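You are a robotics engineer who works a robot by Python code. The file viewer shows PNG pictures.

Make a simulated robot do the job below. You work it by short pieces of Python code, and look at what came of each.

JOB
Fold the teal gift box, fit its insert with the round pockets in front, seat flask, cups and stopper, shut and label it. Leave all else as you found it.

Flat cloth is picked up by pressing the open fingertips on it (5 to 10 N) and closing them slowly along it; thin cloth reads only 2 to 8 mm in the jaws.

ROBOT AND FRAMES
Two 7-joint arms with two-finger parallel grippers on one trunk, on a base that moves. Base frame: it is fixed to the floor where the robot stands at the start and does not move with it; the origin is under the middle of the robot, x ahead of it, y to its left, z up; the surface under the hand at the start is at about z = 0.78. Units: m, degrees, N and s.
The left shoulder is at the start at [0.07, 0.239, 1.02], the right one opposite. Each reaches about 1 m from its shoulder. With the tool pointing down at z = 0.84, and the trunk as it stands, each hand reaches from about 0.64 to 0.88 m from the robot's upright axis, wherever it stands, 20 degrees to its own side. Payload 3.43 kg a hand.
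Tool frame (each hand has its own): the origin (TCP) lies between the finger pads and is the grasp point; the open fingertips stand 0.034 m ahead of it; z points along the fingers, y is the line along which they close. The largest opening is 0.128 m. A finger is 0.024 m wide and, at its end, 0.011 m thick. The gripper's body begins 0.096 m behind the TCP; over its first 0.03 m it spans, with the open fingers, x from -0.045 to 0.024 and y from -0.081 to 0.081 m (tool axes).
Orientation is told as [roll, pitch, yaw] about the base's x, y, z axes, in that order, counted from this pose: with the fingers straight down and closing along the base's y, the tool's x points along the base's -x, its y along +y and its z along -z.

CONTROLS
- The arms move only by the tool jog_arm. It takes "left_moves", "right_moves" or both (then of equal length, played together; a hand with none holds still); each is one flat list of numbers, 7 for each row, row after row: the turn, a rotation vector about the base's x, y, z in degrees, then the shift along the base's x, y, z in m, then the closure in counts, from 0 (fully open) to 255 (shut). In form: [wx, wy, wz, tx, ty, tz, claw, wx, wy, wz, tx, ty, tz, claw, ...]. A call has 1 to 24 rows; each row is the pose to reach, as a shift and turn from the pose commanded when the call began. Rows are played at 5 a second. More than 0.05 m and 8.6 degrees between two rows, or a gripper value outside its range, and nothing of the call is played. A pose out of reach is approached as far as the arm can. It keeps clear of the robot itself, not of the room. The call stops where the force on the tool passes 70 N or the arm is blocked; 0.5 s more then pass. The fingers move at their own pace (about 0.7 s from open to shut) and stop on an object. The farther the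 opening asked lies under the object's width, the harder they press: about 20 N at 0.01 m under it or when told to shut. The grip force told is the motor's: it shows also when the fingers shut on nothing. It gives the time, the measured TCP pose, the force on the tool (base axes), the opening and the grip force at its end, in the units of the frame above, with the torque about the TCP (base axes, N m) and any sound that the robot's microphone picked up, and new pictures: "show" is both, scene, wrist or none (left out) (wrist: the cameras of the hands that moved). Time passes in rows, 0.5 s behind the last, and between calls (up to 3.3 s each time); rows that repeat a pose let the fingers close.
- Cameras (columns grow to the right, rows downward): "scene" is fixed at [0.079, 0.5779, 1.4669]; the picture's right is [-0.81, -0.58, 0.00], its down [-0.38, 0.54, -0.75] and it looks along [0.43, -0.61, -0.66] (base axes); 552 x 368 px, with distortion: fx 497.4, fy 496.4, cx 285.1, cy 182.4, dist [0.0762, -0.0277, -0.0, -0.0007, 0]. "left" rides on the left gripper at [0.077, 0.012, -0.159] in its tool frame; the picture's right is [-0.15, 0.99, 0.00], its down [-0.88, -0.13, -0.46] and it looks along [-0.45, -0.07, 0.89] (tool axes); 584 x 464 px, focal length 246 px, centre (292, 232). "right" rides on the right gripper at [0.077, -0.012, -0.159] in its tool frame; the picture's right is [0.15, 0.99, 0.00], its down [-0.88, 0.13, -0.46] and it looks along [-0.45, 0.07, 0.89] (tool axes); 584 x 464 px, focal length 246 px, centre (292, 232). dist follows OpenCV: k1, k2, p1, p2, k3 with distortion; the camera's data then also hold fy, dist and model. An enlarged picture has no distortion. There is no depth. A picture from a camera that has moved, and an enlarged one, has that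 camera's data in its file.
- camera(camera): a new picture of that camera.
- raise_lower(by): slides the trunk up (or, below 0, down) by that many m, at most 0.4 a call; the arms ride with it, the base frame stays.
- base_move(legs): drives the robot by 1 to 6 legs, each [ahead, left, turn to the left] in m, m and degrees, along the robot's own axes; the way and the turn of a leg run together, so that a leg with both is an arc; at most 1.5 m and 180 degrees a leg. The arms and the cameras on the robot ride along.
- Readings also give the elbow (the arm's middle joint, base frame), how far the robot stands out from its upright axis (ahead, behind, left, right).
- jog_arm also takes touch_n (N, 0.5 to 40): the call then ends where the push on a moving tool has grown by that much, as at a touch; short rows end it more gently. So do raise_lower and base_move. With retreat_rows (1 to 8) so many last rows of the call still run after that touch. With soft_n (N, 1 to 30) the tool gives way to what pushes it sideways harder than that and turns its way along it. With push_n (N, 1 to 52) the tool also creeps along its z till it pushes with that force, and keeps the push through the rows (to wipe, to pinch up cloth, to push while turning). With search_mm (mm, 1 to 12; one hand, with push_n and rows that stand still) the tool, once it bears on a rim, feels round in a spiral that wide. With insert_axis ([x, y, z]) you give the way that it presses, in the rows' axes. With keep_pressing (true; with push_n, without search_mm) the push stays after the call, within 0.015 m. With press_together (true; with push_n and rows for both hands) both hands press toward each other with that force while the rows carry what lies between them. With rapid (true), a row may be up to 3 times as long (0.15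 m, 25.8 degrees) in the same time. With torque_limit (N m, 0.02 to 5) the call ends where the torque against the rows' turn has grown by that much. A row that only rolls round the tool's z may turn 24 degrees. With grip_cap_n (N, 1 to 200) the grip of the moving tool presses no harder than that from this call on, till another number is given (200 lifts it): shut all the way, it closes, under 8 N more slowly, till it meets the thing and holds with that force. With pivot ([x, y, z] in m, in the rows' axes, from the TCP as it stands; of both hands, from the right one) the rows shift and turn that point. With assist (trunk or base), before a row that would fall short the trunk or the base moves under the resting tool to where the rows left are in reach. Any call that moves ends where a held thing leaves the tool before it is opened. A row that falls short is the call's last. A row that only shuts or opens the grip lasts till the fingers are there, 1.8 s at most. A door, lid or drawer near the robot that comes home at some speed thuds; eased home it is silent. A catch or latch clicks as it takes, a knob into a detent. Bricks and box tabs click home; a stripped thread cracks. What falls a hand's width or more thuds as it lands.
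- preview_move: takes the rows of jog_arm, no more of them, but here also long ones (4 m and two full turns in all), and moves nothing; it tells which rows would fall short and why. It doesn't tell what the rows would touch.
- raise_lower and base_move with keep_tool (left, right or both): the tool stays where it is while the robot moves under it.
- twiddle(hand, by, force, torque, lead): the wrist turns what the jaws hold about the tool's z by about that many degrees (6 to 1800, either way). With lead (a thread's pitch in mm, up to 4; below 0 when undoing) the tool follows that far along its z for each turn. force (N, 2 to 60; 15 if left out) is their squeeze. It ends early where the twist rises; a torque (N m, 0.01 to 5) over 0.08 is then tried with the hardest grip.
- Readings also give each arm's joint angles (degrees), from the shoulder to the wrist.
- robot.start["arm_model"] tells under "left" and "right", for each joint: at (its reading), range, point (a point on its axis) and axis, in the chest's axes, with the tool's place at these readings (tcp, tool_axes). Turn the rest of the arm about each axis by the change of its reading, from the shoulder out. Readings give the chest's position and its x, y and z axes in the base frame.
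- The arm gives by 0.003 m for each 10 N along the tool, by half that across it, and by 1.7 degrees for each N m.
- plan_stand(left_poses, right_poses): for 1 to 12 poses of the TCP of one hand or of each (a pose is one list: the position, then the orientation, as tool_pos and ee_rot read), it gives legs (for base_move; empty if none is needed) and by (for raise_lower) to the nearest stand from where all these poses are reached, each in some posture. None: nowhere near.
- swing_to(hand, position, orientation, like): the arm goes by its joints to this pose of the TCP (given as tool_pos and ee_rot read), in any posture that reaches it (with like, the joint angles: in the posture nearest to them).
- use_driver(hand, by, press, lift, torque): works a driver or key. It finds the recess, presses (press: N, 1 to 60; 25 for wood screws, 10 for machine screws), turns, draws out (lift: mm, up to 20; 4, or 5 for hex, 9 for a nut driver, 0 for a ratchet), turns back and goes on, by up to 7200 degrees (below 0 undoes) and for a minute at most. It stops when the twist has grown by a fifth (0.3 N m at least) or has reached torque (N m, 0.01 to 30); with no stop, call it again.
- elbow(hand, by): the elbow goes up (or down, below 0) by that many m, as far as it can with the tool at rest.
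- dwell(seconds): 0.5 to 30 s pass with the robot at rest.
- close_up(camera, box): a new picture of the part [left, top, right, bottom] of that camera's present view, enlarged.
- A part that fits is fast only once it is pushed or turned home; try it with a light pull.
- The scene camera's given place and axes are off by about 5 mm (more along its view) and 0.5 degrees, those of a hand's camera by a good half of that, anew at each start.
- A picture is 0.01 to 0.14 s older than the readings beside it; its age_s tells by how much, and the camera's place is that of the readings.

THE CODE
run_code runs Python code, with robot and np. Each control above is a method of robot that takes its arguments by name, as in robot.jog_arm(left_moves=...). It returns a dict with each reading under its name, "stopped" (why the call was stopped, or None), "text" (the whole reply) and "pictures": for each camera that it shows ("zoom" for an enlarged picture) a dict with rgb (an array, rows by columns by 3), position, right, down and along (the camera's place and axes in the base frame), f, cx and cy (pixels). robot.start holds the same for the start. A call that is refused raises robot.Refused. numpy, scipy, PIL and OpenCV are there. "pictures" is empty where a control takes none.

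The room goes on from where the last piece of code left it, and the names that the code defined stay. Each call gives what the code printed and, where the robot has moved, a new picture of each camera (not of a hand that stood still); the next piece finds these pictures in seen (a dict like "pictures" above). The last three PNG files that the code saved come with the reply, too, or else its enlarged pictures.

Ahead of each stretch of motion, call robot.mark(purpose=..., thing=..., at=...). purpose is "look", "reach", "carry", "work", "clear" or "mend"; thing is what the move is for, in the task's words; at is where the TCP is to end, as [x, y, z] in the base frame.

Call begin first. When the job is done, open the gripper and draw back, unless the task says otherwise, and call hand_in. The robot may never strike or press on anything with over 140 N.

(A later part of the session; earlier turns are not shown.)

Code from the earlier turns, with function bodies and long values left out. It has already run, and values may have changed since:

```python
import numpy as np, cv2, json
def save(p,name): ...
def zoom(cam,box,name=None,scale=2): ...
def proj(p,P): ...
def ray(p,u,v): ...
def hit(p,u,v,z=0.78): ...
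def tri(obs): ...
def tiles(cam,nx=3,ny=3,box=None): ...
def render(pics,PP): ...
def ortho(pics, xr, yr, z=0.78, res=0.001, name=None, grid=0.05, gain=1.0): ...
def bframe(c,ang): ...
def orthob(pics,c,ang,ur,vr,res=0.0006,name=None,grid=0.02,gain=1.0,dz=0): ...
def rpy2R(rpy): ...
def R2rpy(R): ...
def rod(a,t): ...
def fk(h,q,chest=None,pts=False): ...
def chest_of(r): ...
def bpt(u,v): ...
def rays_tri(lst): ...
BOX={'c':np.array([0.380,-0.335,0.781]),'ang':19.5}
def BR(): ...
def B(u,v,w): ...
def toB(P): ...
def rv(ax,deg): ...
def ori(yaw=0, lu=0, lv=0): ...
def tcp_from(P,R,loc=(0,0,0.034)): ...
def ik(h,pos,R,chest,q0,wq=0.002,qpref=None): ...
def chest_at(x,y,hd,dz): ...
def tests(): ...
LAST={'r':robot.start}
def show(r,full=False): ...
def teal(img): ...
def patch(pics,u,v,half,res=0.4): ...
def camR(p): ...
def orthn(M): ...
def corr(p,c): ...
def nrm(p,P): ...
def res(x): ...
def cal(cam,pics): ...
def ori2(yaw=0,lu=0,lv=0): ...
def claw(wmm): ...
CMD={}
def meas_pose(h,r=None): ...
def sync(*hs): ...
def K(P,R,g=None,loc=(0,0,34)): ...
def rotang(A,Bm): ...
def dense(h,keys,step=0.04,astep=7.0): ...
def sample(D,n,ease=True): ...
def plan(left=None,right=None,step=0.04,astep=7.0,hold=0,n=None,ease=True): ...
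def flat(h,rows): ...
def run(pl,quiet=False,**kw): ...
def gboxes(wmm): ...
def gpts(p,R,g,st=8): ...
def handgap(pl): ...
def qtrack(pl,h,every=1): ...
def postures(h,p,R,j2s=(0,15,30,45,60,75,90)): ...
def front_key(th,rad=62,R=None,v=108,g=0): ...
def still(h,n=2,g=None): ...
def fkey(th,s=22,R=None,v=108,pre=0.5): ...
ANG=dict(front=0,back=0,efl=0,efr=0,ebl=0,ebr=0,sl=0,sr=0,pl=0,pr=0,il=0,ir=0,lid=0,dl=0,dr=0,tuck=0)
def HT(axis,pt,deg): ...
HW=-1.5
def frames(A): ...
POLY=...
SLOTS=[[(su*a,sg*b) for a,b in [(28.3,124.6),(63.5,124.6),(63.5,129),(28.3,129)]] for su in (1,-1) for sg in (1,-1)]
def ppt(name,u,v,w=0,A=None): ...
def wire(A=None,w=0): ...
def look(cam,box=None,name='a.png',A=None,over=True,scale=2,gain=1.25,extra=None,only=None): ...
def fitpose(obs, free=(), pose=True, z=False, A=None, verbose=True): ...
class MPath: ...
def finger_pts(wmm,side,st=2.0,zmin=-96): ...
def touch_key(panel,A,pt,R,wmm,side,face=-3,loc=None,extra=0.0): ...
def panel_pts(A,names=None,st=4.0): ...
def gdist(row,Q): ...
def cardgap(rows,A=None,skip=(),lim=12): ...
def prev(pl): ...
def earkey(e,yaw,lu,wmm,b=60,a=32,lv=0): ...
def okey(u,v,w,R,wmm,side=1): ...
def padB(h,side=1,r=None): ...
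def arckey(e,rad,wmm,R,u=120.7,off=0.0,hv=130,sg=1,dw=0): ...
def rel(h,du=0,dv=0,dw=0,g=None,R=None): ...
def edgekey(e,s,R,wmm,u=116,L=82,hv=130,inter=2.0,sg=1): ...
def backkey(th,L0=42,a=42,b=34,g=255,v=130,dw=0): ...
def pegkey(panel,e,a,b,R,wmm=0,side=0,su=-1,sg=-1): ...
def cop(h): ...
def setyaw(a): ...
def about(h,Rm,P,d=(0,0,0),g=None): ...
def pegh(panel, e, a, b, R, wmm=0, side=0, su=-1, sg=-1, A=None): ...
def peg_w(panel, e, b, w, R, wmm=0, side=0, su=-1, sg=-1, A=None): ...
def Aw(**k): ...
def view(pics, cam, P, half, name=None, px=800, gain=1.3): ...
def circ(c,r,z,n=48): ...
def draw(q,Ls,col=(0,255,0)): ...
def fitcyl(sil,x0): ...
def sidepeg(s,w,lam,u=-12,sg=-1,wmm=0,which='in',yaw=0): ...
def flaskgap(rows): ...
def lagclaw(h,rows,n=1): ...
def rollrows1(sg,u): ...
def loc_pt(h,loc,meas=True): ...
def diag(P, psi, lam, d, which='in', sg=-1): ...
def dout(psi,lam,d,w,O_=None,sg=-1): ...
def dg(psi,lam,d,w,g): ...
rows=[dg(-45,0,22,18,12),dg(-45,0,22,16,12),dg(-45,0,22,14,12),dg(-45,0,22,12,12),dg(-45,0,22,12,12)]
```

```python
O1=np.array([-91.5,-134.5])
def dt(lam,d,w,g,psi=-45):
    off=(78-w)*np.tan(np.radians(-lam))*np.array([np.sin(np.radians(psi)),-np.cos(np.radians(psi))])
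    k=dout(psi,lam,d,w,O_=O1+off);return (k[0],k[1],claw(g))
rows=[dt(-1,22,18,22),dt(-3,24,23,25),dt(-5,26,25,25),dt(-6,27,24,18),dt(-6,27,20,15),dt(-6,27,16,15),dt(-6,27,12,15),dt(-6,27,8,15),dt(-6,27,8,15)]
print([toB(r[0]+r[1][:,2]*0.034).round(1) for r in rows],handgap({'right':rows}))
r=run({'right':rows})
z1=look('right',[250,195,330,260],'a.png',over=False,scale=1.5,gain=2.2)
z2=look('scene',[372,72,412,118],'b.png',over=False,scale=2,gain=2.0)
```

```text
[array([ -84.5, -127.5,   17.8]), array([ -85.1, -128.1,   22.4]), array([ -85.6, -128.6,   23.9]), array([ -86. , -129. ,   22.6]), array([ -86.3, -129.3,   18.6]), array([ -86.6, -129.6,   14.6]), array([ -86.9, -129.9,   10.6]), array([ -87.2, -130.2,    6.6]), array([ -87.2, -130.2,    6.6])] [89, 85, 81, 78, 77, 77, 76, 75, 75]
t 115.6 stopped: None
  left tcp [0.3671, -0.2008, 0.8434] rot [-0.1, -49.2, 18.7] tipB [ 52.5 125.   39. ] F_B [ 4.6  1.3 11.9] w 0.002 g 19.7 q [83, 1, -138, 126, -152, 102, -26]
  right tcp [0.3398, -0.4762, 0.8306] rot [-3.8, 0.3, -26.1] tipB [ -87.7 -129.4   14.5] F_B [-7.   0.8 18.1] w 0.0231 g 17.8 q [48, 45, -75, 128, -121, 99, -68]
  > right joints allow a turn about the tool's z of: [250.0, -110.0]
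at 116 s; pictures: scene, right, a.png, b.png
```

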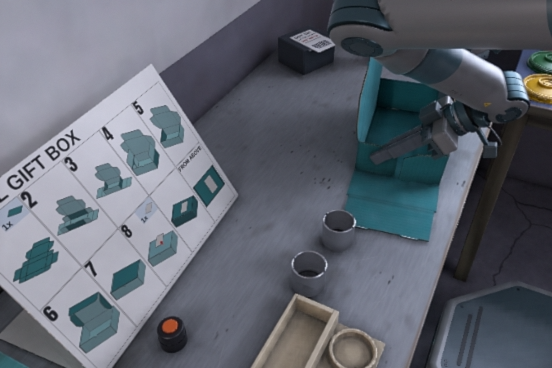

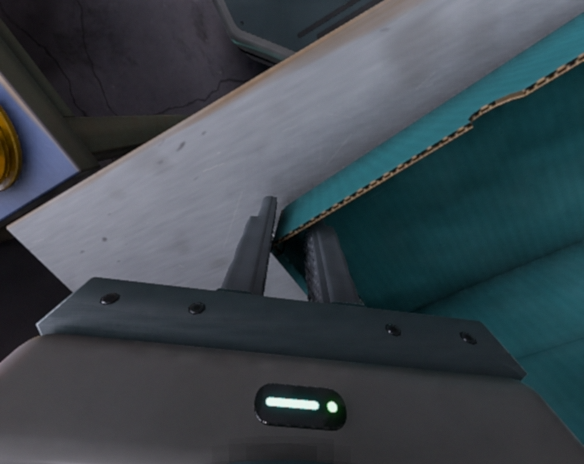

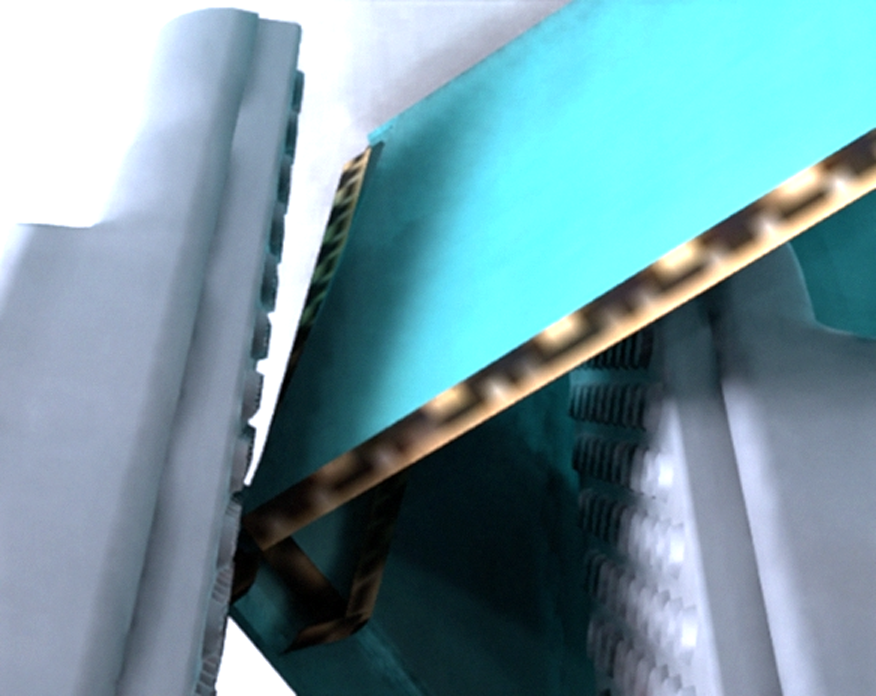

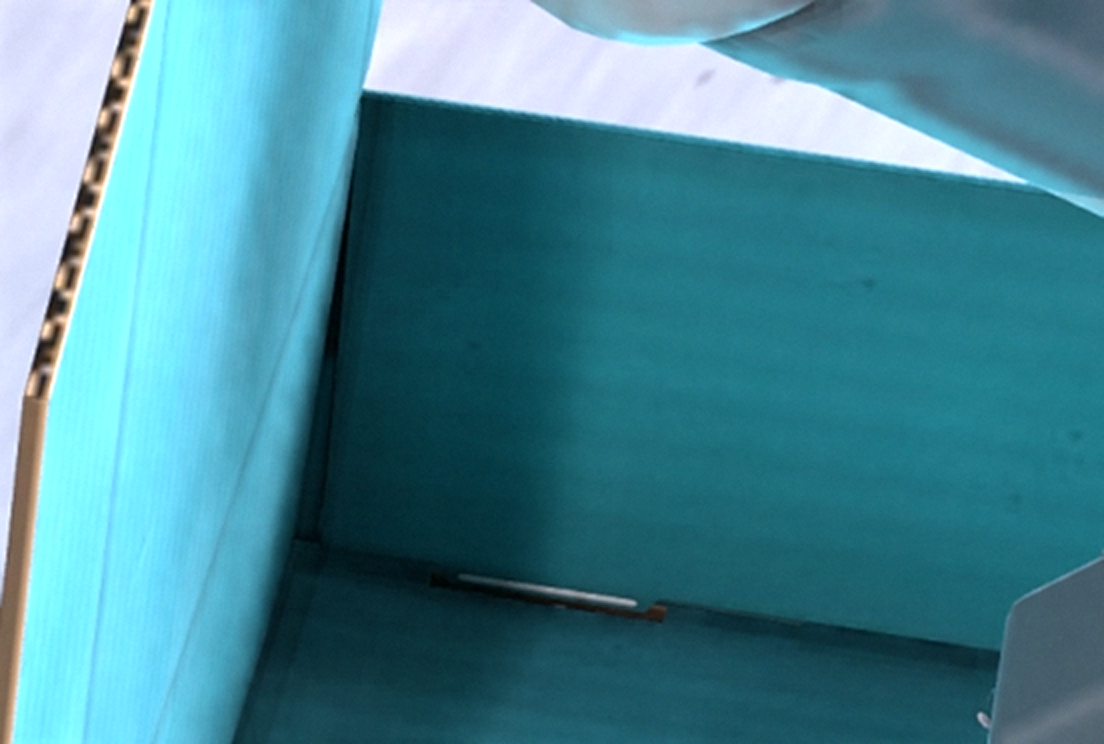

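```python
ANG.update(front=88,back=86,efr=90,ebr=90,sr=90,pr=62,ir=118,ebl=78)
from scipy.spatial import cKDTree
RP=gpts(*meas_pose('right'),claw(23),st=8);tR=cKDTree(RP)
PP=panel_pts(ANG)
ch=chest_of(LAST['r']);q0=np.array(LAST['r']['left_joint angles']);qr=np.array(LAST['r']['right_joint angles'])
def armpts(h,q):
    P=fk(h,q,ch,True)[2];out=[]
    for a,b in ((1,3),(3,5),(5,6)):
        out+= [P[a]+(P[b]-P[a])*t for t in np.linspace(0,1,10)]
    return np.array(out)
AR=armpts('right',qr)
res=[]
for yaw in (0,20,45,70,90,-20):
  for lv in (15,25,35,45):
    for lu in (0,-10,-20):
      for u in (20,35,50):
        R=ori2(yaw,lu,lv);k=K(B(u,-130,84),R,255)
        G=gpts(*k,st=10);dh=tR.query(G)[0].min()*1000
        dl=min(gdist(k,PP[n]) for n in ('lid','dr','dl','tuck'))
        if dh>12 and dl>8:
            q,ep,er,mg=ik('left',k[0],k[1],ch,q0,wq=0.01)
            AL=armpts('left',q);da=cKDTree(AR).query(AL)[0].min()*1000;da2=tR.query(AL)[0].min()*1000
            res.append((yaw,lv,lu,u,round(dh),round(dl),round(ep*1000),round(er),round(mg),round(da),round(da2),q.round().astype(int).tolist()))
for x in res: print(x)
```

```text
(0, 45, 0, 35, 15, 15, 0, 0, 28, 178, 110, [85, 11, -119, 102, -133, 21, -50])
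at 116 s; pictures: none, as the robot has not moved
```

```python
kr=dt(0,22,18,22);RP=gpts(*kr,st=8);tR=cKDTree(RP)
res=[]
for yaw in (0,-10,10):
  for lv in (30,35,40,45,50,55):
    for lu in (0,-5):
      for u in (25,32,39):
        R=ori2(yaw,lu,lv);k=K(B(u,-129,80),R,255,loc=(0,11,34))
        G=gpts(*k,st=10);dh=tR.query(G)[0].min()*1000
        dl=min(gdist(k,PP[n]) for n in ('lid','dr','dl','tuck'))
        if dh>14 and dl>10:
            q,ep,er,mg=ik('left',k[0],k[1],ch,q0,wq=0.01)
            res.append((yaw,lv,lu,u,round(dh),round(dl),round(ep*1000),round(er),round(mg),q.round().astype(int).tolist()))
for x in res: print(x)
R=ori2(0,0,45);print((BR().T@R).round(2))
```

```text
(0, 40, 0, 39, 16, 12, 0, 0, 33, [82, 10, -111, 100, -119, 31, -65])
(0, 45, 0, 39, 20, 11, 0, 0, 28, [86, 10, -119, 101, -132, 20, -50])
(0, 50, 0, 32, 16, 17, 0, 0, 24, [81, 13, -115, 103, -140, 20, -47])
(0, 50, 0, 39, 22, 10, 0, 0, 24, [82, 13, -117, 102, -140, 18, -47])
(0, 50, -5, 39, 17, 13, 0, 0, 19, [79, 14, -113, 104, -145, 25, -49])
(0, 55, 0, 32, 18, 16, 0, 0, 18, [76, 16, -112, 103, -146, 18, -48])
(0, 55, -5, 32, 16, 18, 0, 0, 13, [73, 17, -108, 105, -151, 23, -51])
(0, 55, -5, 39, 20, 11, 0, 0, 14, [73, 17, -109, 104, -150, 22, -51])
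(-10, 55, 0, 25, 14, 12, 0, 0, 15, [76, 16, -112, 104, -149, 19, -55])
(10, 40, 0, 32, 17, 10, 0, 0, 34, [79, 11, -108, 101, -120, 35, -57])
(10, 45, 0, 32, 19, 10, 0, 0, 33, [82, 12, -114, 102, -128, 25, -48])
(10, 45, -5, 39, 17, 17, 0, 0, 28, [80, 12, -112, 103, -136, 30, -45])
(10, 50, 0, 32, 20, 10, 0, 0, 27, [79, 14, -113, 102, -137, 21, -43])
(10, 50, -5, 32, 14, 23, 0, 0, 20, [76, 15, -110, 105, -144, 27, -43])
(10, 50, -5, 39, 21, 16, 0, 0, 21, [77, 15, -110, 104, -143, 26, -43])
(10, 55, 0, 25, 15, 17, 0, 0, 21, [74, 17, -109, 104, -143, 20, -43])
(10, 55, -5, 32, 17, 23, 0, 0, 16, [72, 17, -107, 105, -148, 24, -44])
(10, 55, -5, 39, 23, 16, 0, 0, 17, [72, 17, -107, 104, -147, 23, -45])
[[-1.   -0.    0.  ]
 [ 0.    0.71 -0.71]
 [ 0.   -0.71 -0.71]]
at 116 s; pictures: none, as the robot has not moved
```

```python
Rl=CMD['left'][1];zl=BR().T@Rl[:,2]
pm=meas_pose('left')[0]
Rs=ori2(10,-3,43)
keysL=[(pm+np.array([0,0,0.001]),Rl,claw(14)),(pm-Rl[:,2]*0.012+np.array([0,0,0.008]),Rl,claw(14)),(pm-Rl[:,2]*0.045+np.array([0,0,0.035]),Rl,claw(14)),
       K(B(12,20,135),ori2(5,-25,22),255),K(B(30,-95,118),ori2(10,-6,41),255,loc=(0,11,34)),K(B(35,-129,95),Rs,255,loc=(0,11,34))]
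keysL[0]=keysL[0]+(0.003,) if False else keysL[0]
pl=plan(left=keysL)
pl['left']=[(pm+np.array([0,0,0.001]),Rl,claw(14))]*1+pl['left']
n=len(pl['left'])
rr=[dt(-5,25,14,20),dt(-3,24,16,20),dt(-1,22,17,20)]
pl['right']=rr+[rr[-1]]*(n-3)
print(n,handgap(pl));cardgap(pl['left'],skip=('ebl',),lim=14)
print(qtrack(pl,'left',2));prev(pl)
print([round(r[2]) for r in pl['left']])
```

```text
15 [77, 79, 79, 71, 63, 56, 55, 58, 51, 44, 38, 24, 12, 13, 15]
  row 0 {'efl': 9}
  row 1 {'efl': 11}
  row 14 {'pr': 13, 'ir': 13}
[([83, 1, -138, 126, -152, 101, -27], 0, 0), ([86, 0, -135, 132, -147, 106, -24], 0, 0), ([90, 2, -129, 136, -145, 99, -25], 0, 0), ([92, 9, -123, 135, -144, 85, -31], 0, 0), ([92, 14, -117, 132, -142, 69, -37], 0, 0), ([88, 16, -112, 123, -138, 55, -41], 0, 0), ([84, 16, -109, 113, -132, 40, -47], 0, 0), ([81, 12, -109, 104, -128, 33, -51], 0, 0)]
15 rows; every row is in reach
[227, 227, 227, 229, 234, 240, 245, 251, 255, 255, 255, 255, 255, 255, 255]
at 116 s; pictures: scene, z.png
```

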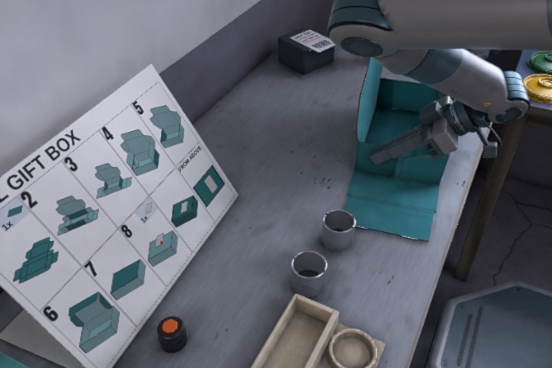

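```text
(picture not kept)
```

```python
keysL=[(pm+np.array([0,0,0.001]),Rl,claw(14)),(pm-Rl[:,2]*0.012+np.array([0,0,0.008]),Rl,claw(14)),(pm-Rl[:,2]*0.045+np.array([0,0,0.035]),Rl,claw(14)),
       K(B(16,20,135),ori2(5,-22,25),255),K(B(36,-90,116),ori2(10,-3,44),255,loc=(0,11,34)),K(B(36,-129,94),ori2(10,-3,44),255,loc=(0,11,34))]
pl=plan(left=keysL)
pl['left']=[(pm+np.array([0,0,0.001]),Rl,claw(14))]*1+pl['left']
pl['left']=[(p,R,claw(14) if i<6 else 255) for i,(p,R,g) in enumerate(pl['left'])]
n=len(pl['left']);pl['right']=rr+[rr[-1]]*(n-3)
print(n,handgap(pl));cardgap(pl['left'],skip=('ebl',),lim=14)
robot.mark(purpose='reach',thing='top of the right side wall of the teal gift box',at=[float(x) for x in pl['left'][-1][0]])
r=run(pl)
z1=look('left',[200,130,380,300],'a.png',over=True,scale=1.5,gain=1.6,only=['pr','ir','back','lid'])
z2=look('scene',[350,50,450,140],'b.png',over=False,scale=2,gain=1.6)
```

```text
15 [77, 79, 78, 71, 65, 62, 64, 68, 64, 59, 45, 31, 20, 18, 17]
  row 0 {'efl': 9}
  row 1 {'efl': 12}
  row 14 {'pr': 12, 'ir': 12}
t 117.4 stopped: stopped in row 7 (right hand): the held thing left the tool; the commanded pose is now the measured one
  left tcp [0.3457, -0.2331, 0.9187] rot [-8.0, -41.9, 21.8] tipB [ 19.   97.6 111.4] F_B [-1.   0.2  0. ] w 0.0 g 14.2 q [89, 4, -128, 137, -146, 101, -27]
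  right tcp [0.3415, -0.477, 0.8344] rot [-0.8, 0.1, -26.5] tipB [ -85.  -129.5   18.2] F_B [-1.2 -1.   1.7] w 0.0203 g 0.5 q [47, 47, -74, 130, -122, 96, -68]
  > left joints allow a turn about the tool's z of: [170.0, -230.0]
  > right joints allow a turn about the tool's z of: [250.0, -110.0]
  > stopped in row 7 (right hand): the held thing left the tool; the commanded pose is now the measured one
at 118 s; pictures: scene, right, left, a.png, b.png
```

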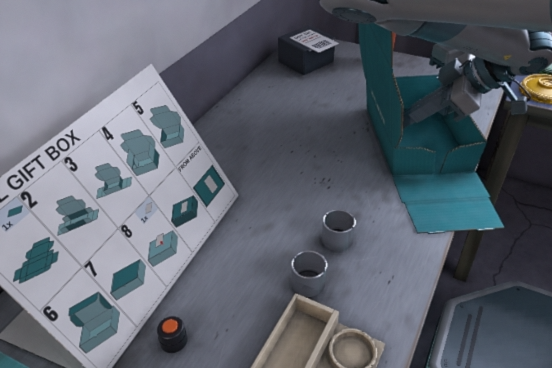

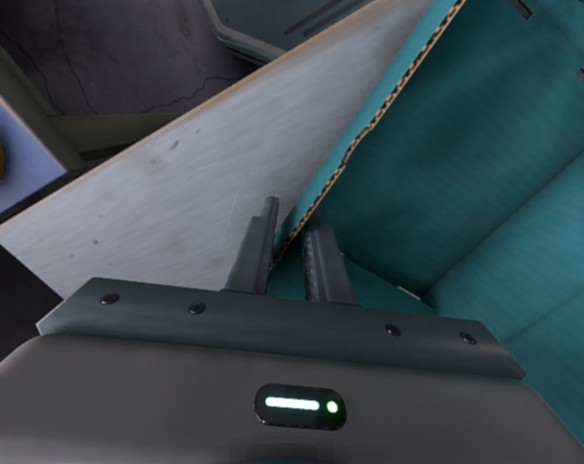

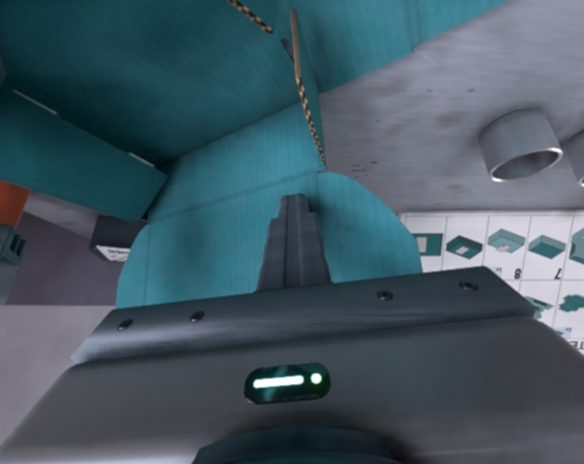

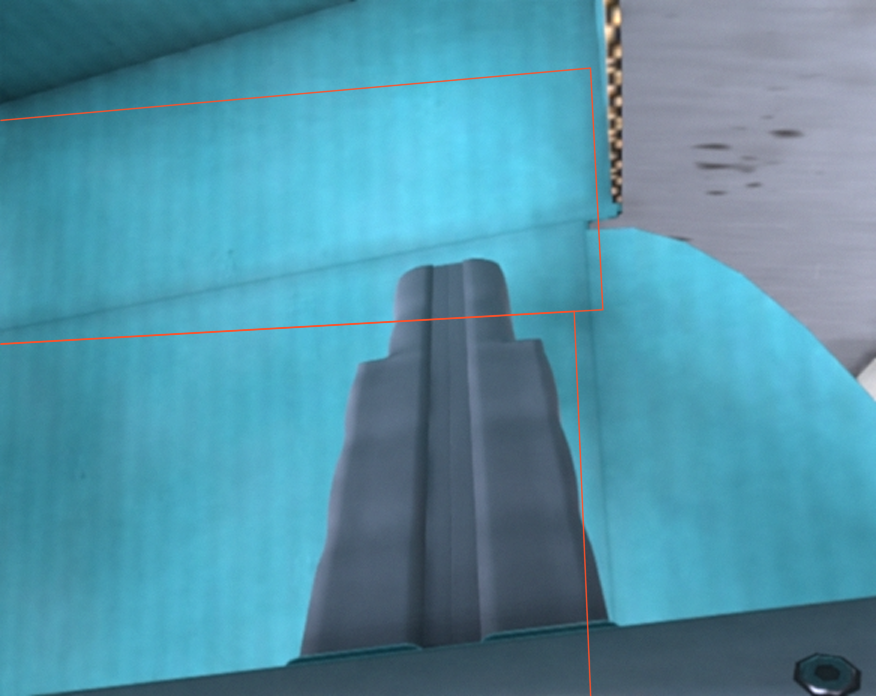

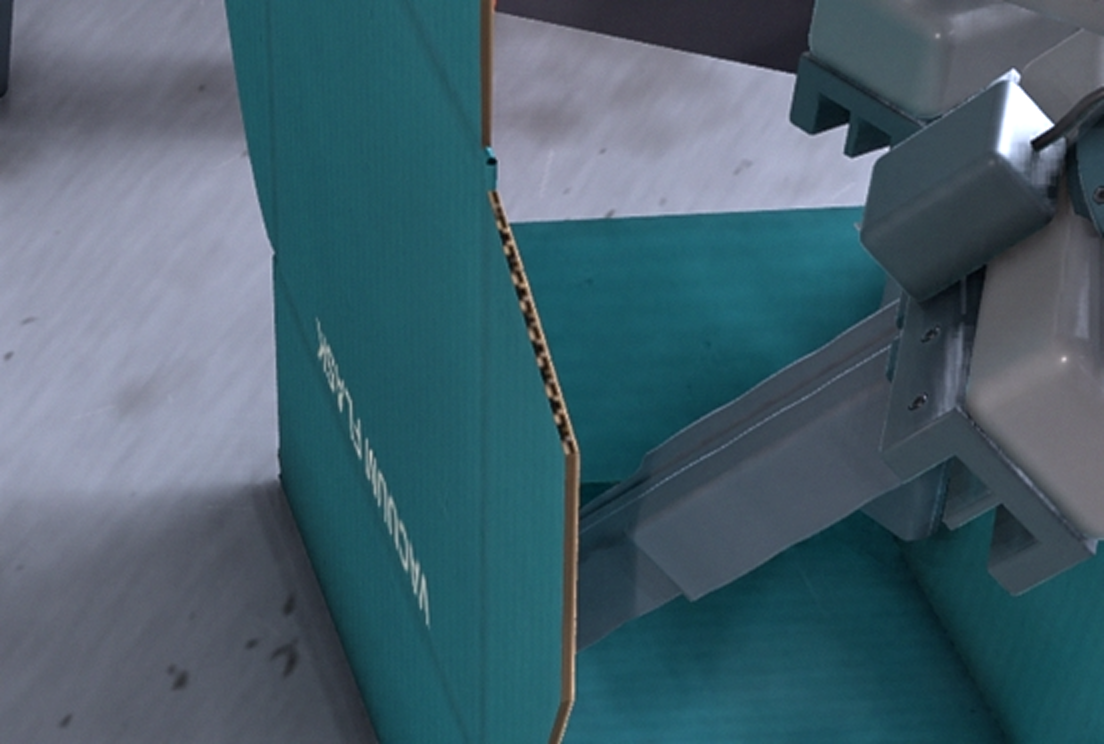

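```python
zs=look('scene',[350,110,520,240],'a.png',over=False,scale=2,gain=1.5)
zr=look('right',None,'b.png',over=False,scale=2,gain=1.5)
zl=look('left',None,'c.png',over=False,scale=2,gain=1.5)
```

```text
at 118 s; pictures: a.png, b.png, c.png
```

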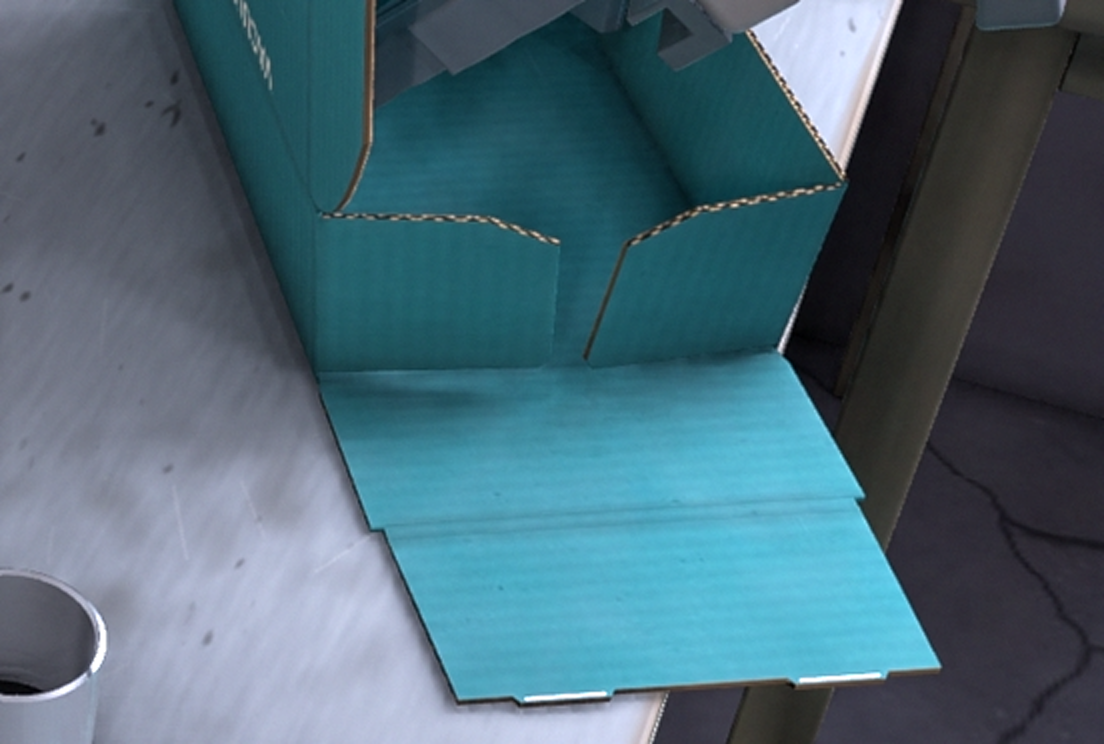

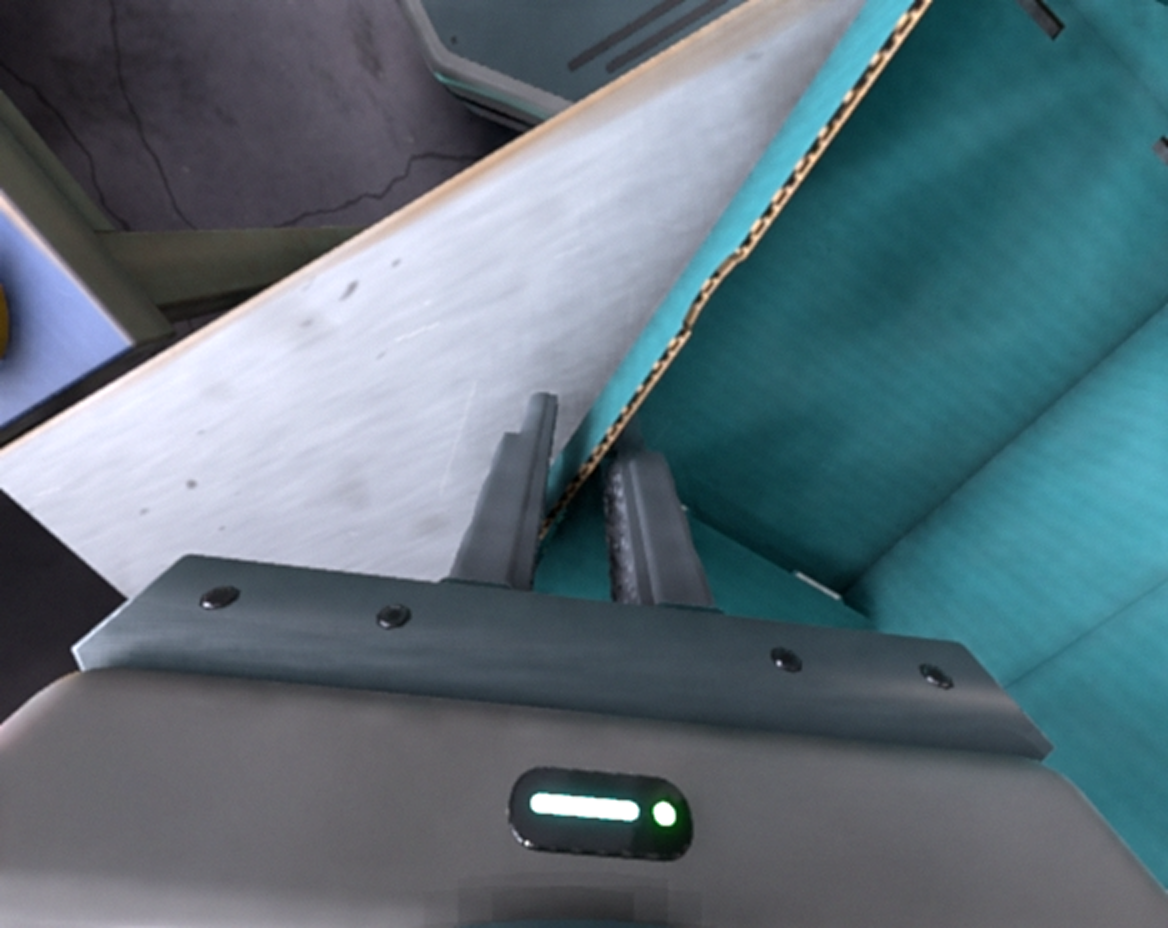

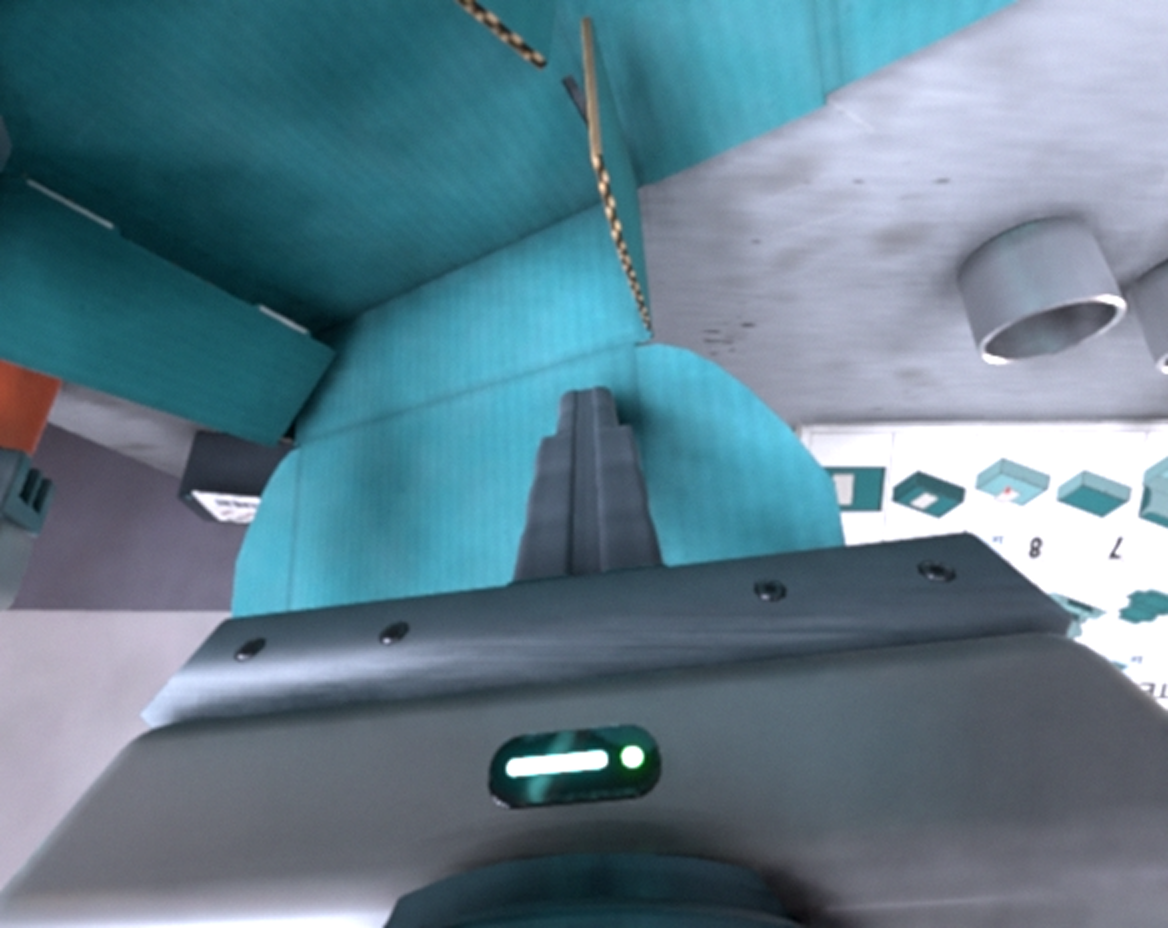

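```python
OLD=dict(c=BOX['c'].copy(),ang=BOX['ang'])
ANG.update(pr=65,ir=75,ebl=80,efl=80,back=86,front=85)
BOX['c']=BOX['c']+np.array([-0.045,0.0,0]);BOX['ang']+=18
obs=[(zs,457,699,'il',81,294),(zs,941,666,'il',-81,294),(zs,371,528,'sl',88,211.5),(zs,864,496,'sl',-88,211.5),
(zs,843,181,'front',-164.6,130),(zs,324,214,'ebl',162.5,130),(zs,558,241,'ebl',147,212),(zs,628,243,'efl',-147,212),
(zl,826,104,'sl',88,211.5),(zl,334,350,'ir',81,-294,-3),(zl,280,442,'pr',84,-218.5,-3),(zl,298,447,'lid',164.6,-122),(zl,636,344,'lid',164.6,122),(zl,543,65,'efl',-147,212),(zl,588,20,'ebl',147,212),
(zr,872,622,'ir',81,-294,-3)]
fitpose(obs,free=('front','back','ebl','efl','sr','ir'))
look('scene',[350,50,520,240],'a.png',over=True,scale=2,gain=1.5)
look('right',None,'b.png',over=True,scale=2,gain=1.5)
look('left',None,'c.png',over=True,scale=2,gain=1.5)
show(LAST['r']);print(padB('right',1),padB('right',-1))
```

```text
box [ 0.3673 -0.361   0.7822] 40.42 {'front': np.float64(84.2), 'back': np.float64(91.4), 'ebl': np.float64(76.6), 'efl': np.float64(78.3), 'sr': np.float64(85.6), 'ir': np.float64(78.1)} res mm [ 2.   1.4  1.5  0.1  0.6  0.8  0.4 -0.5 -0.2 -0.7  9.5 -0.6  7.6 10.3
  0.7 -0.7  2.4  0.9  4.2  1.3  0.4  4.7 -4.8 -5.3 -3.3 -6.5  1.6  1.4
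  0.8 22.5 -2.1  0.1]
t 117.4 stopped: stopped in row 7 (right hand): the held thing left the tool; the commanded pose is now the measured one
  left tcp [0.3457, -0.2331, 0.9187] rot [-8.0, -41.9, 21.8] tipB [ 86.3  99.7 111.4] F_B [-0.8  0.6  0. ] w 0.0 g 14.2 q [89, 4, -128, 137, -146, 101, -27]
  right tcp [0.3415, -0.477, 0.8344] rot [-0.8, 0.1, -26.5] tipB [-95.3 -71.8  18.2] F_B [-1.5 -0.5  1.7] w 0.0203 g 0.5 q [47, 47, -74, 130, -122, 96, -68]
  > left joints allow a turn about the tool's z of: [170.0, -230.0]
  > right joints allow a turn about the tool's z of: [250.0, -110.0]
  > stopped in row 7 (right hand): the held thing left the tool; the commanded pose is now the measured one
[-85.94844952 -67.78983702  18.05067166] [-104.62101883  -75.74878304   18.33410349]
at 118 s; pictures: a.png, b.png, c.png
```

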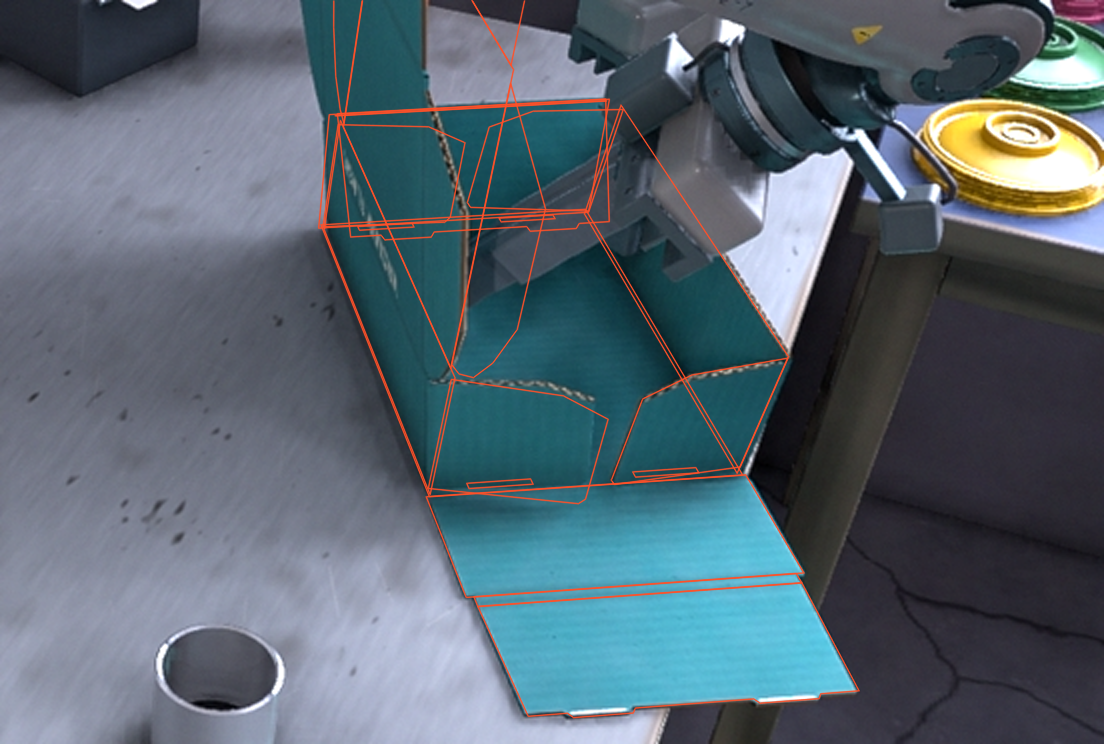

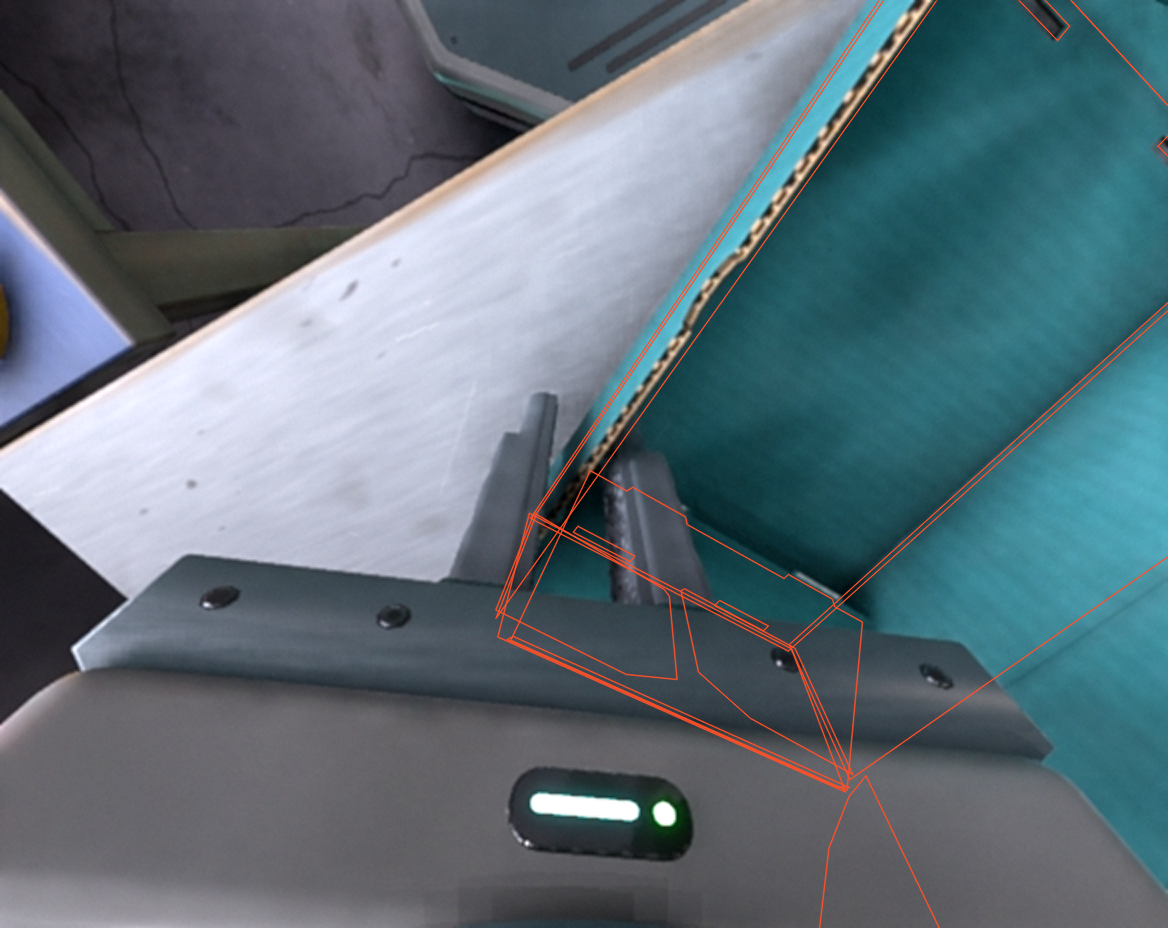

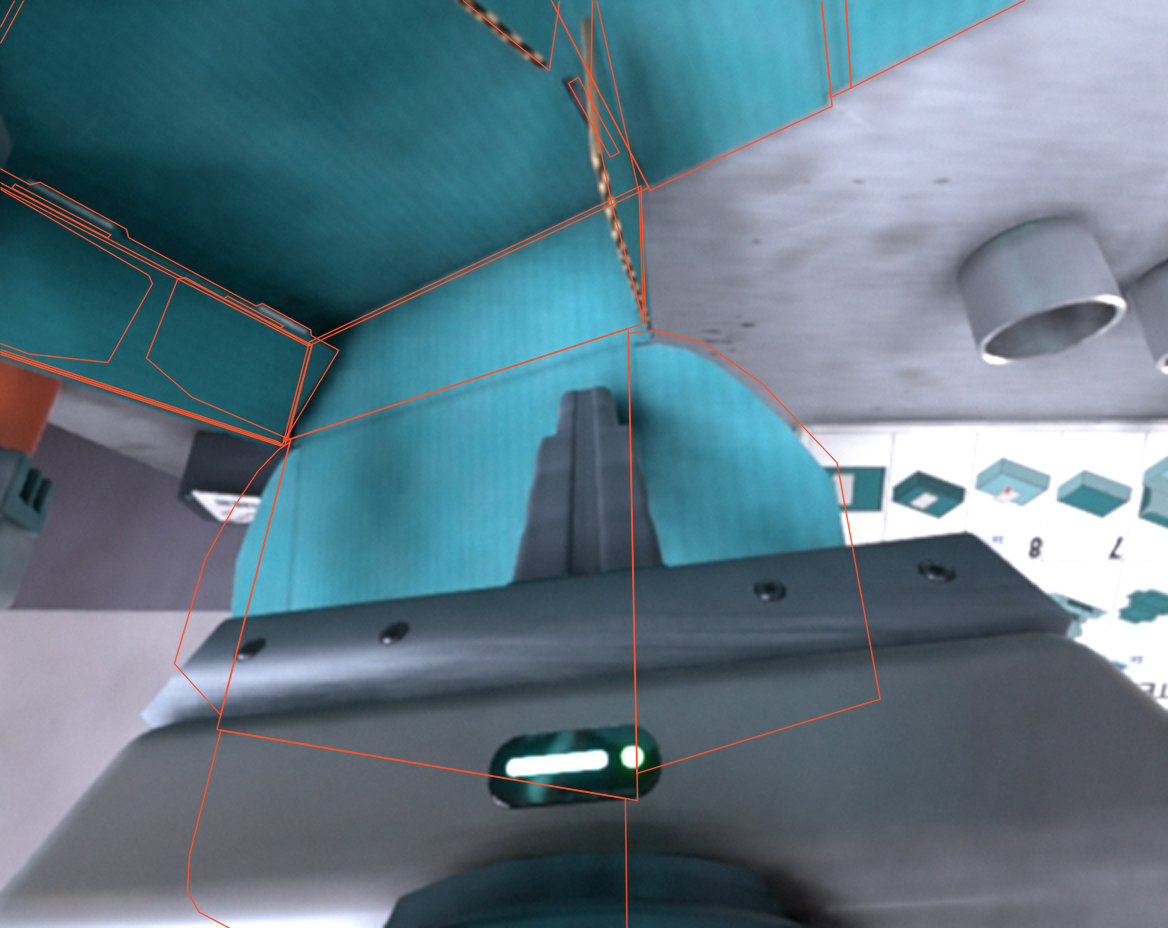

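```python
obs2=[o for o in obs if not (o[0] is zl and o[3]=='ebl')]
ANG.update(pr=58)
fitpose(obs2,free=('front','back','ebl','efl','sr','ir'))
za=look('scene',[380,70,460,130],'a.png',over=True,scale=2,gain=1.6,only=['sr','pr','ir'])
zb=look('left',[0,70,200,240],'b.png',over=True,scale=2,gain=1.8,only=['sr','pr','ir'])
zc=look('right',[250,170,450,320],'c.png',over=True,scale=2,gain=1.8,only=['sr','pr','ir','front'])
print(padB('right',1),padB('right',-1),loc_pt('left',(0,0,34)))
```

```text
box [ 0.3659 -0.3633  0.7822] 39.75 {'front': np.float64(84.8), 'back': np.float64(83.2), 'ebl': np.float64(78.4), 'efl': np.float64(78.2), 'sr': np.float64(88.6), 'ir': np.float64(80.6)} res mm [ 0.6  0.2  0.6  0.2  0.2 -0.5  0.5 -0.4 -0.  -0.7 -0.9 -0.8  0.9 -0.1
  0.4 -0.4  0.3  1.8  2.9  0.3 -2.6  3.5  1.3 -2.9 -0.9 -1.2  1.1  1.1
 -1.1 -2.1]
[-82.64381031 -67.90672832  18.05067166] [-101.22235353  -76.08275414   18.33410349] [ 87.64048704 101.55168431 111.42871106]
at 118 s; pictures: a.png, b.png, c.png
```

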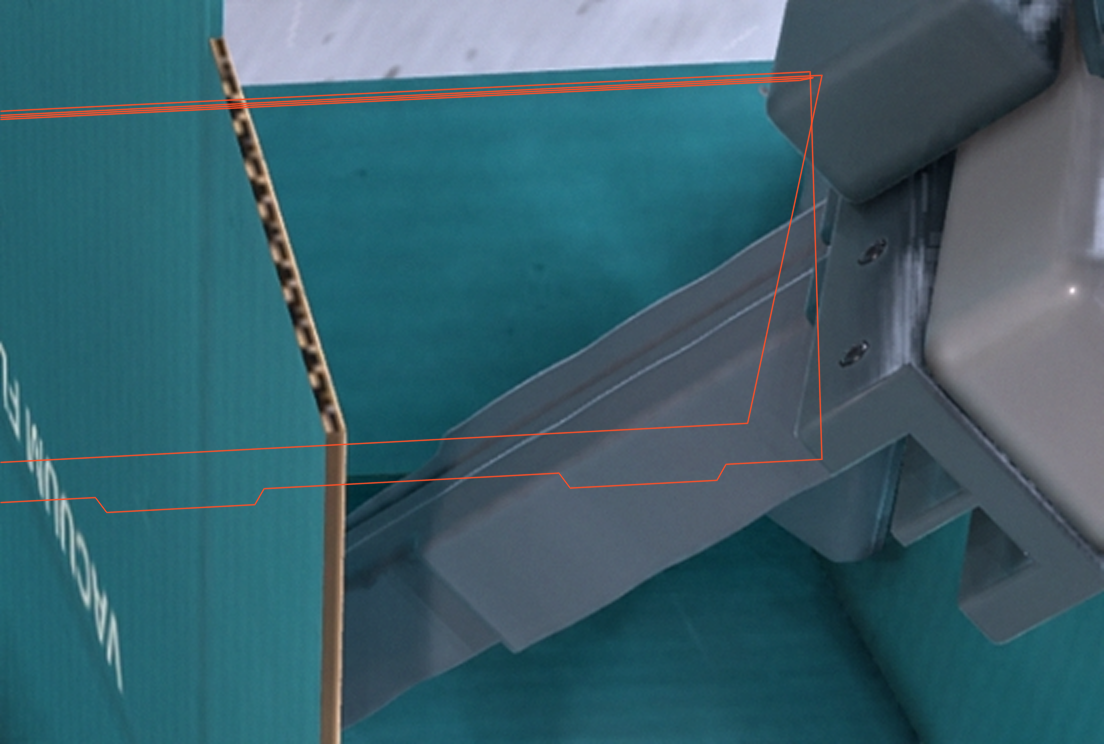

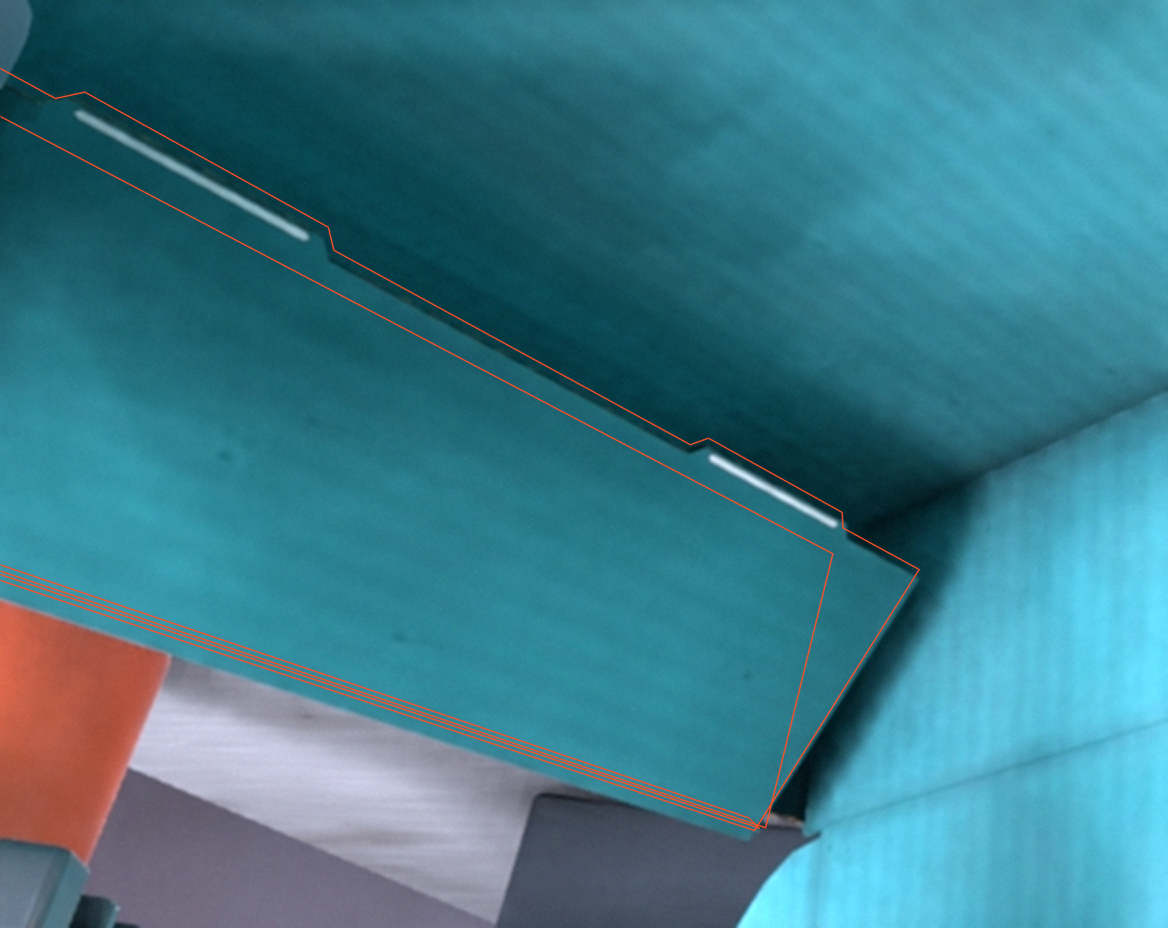

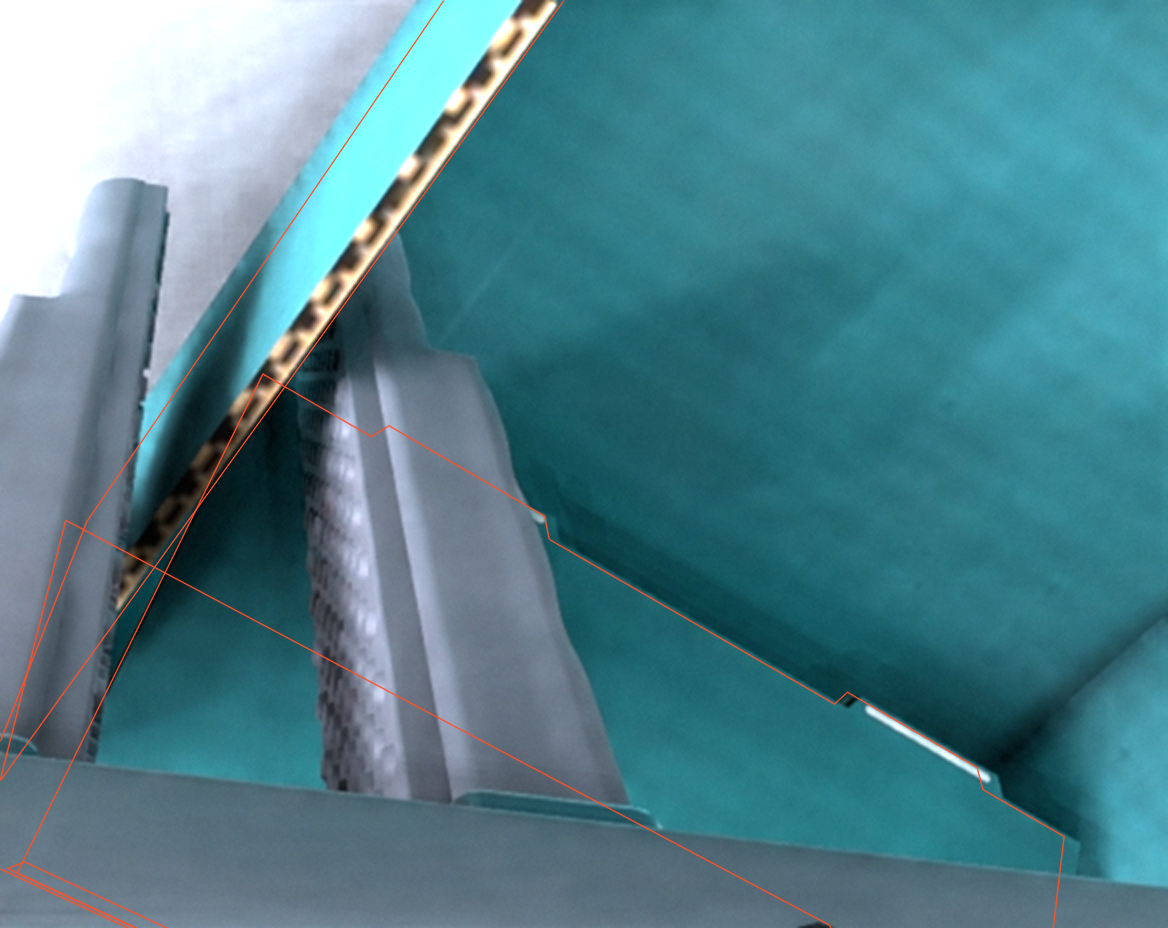

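```python
sw=[((-80,-68,19),-66,45),((-76,-68.5,19),-62,78),((-72,-71,20),-50,94),((-66,-75,20),-28,92),((-60,-80,20),-10,78),((-56,-90,20),0,52),((-55,-105,20),0,35),((-55,-118,20),0,21),((-55,-125,20),0,12)]
swr=[diag(np.array(P),psi,0,d,'in') for P,psi,d in sw]
RP=np.vstack([gpts(*k,st=10) for k in swr]+[gpts(*meas_pose('right'),claw(20),st=10)]);tR=cKDTree(RP)
ANG['back']=86;PP=panel_pts(ANG);ANG['back']=83.2
ch=chest_of(LAST['r']);q0=np.array(LAST['r']['left_joint angles'])
res=[]
for yaw in (0,10,20):
  for lv in (35,42,49,56):
    for lu in (0,-5):
      for u in (32,39,46):
        R=ori2(yaw,lu,lv);k=K(B(u,-132,80),R,255,loc=(0,11,34))
        G=gpts(*k,st=10);dh=tR.query(G)[0].min()*1000
        dl=min(gdist(k,PP[n]) for n in ('lid','dr','dl','tuck'))
        if dh>12 and dl>7:
            q,ep,er,mg=ik('left',k[0],k[1],ch,q0,wq=0.01)
            res.append((yaw,lv,lu,u,round(dh),round(dl),round(ep*1000),round(er),round(mg),q.round().astype(int).tolist()))
for x in res: print(x)
cardgap(swr,lim=8)
print(qtrack({'right':swr},'right'))
```

```text
row 0 {'front': 2, 'ir': -2}
  row 1 {'front': 5, 'ir': -2}
  row 2 {'front': 7, 'ir': -3}
  row 3 {'ir': -4}
  row 4 {'ir': -4}
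  row 5 {'sr': 5, 'pr': 5, 'ir': -7}
  row 6 {'sr': 3, 'pr': 3, 'ir': -6}
  row 7 {'efr': 7, 'sr': 2, 'pr': 2, 'ir': -5}
  row 8 {'efr': 3, 'sr': 0, 'pr': 0, 'ir': -8}
[([47, 49, -75, 130, -122, 94, -68], 0, 0), ([48, 51, -76, 131, -122, 92, -73], 0, 0), ([51, 53, -78, 130, -121, 89, -86], 0, 0), ([55, 52, -82, 126, -119, 87, -110], 0, 0), ([59, 50, -84, 123, -117, 85, -128], 0, 0), ([61, 49, -87, 121, -116, 84, -138], 0, 0), ([61, 49, -87, 121, -116, 83, -139], 0, 0), ([62, 50, -88, 120, -115, 83, -140], 0, 0), ([63, 50, -89, 120, -115, 82, -140], 0, 0)]
at 118 s; pictures: none, as the robot has not moved
```

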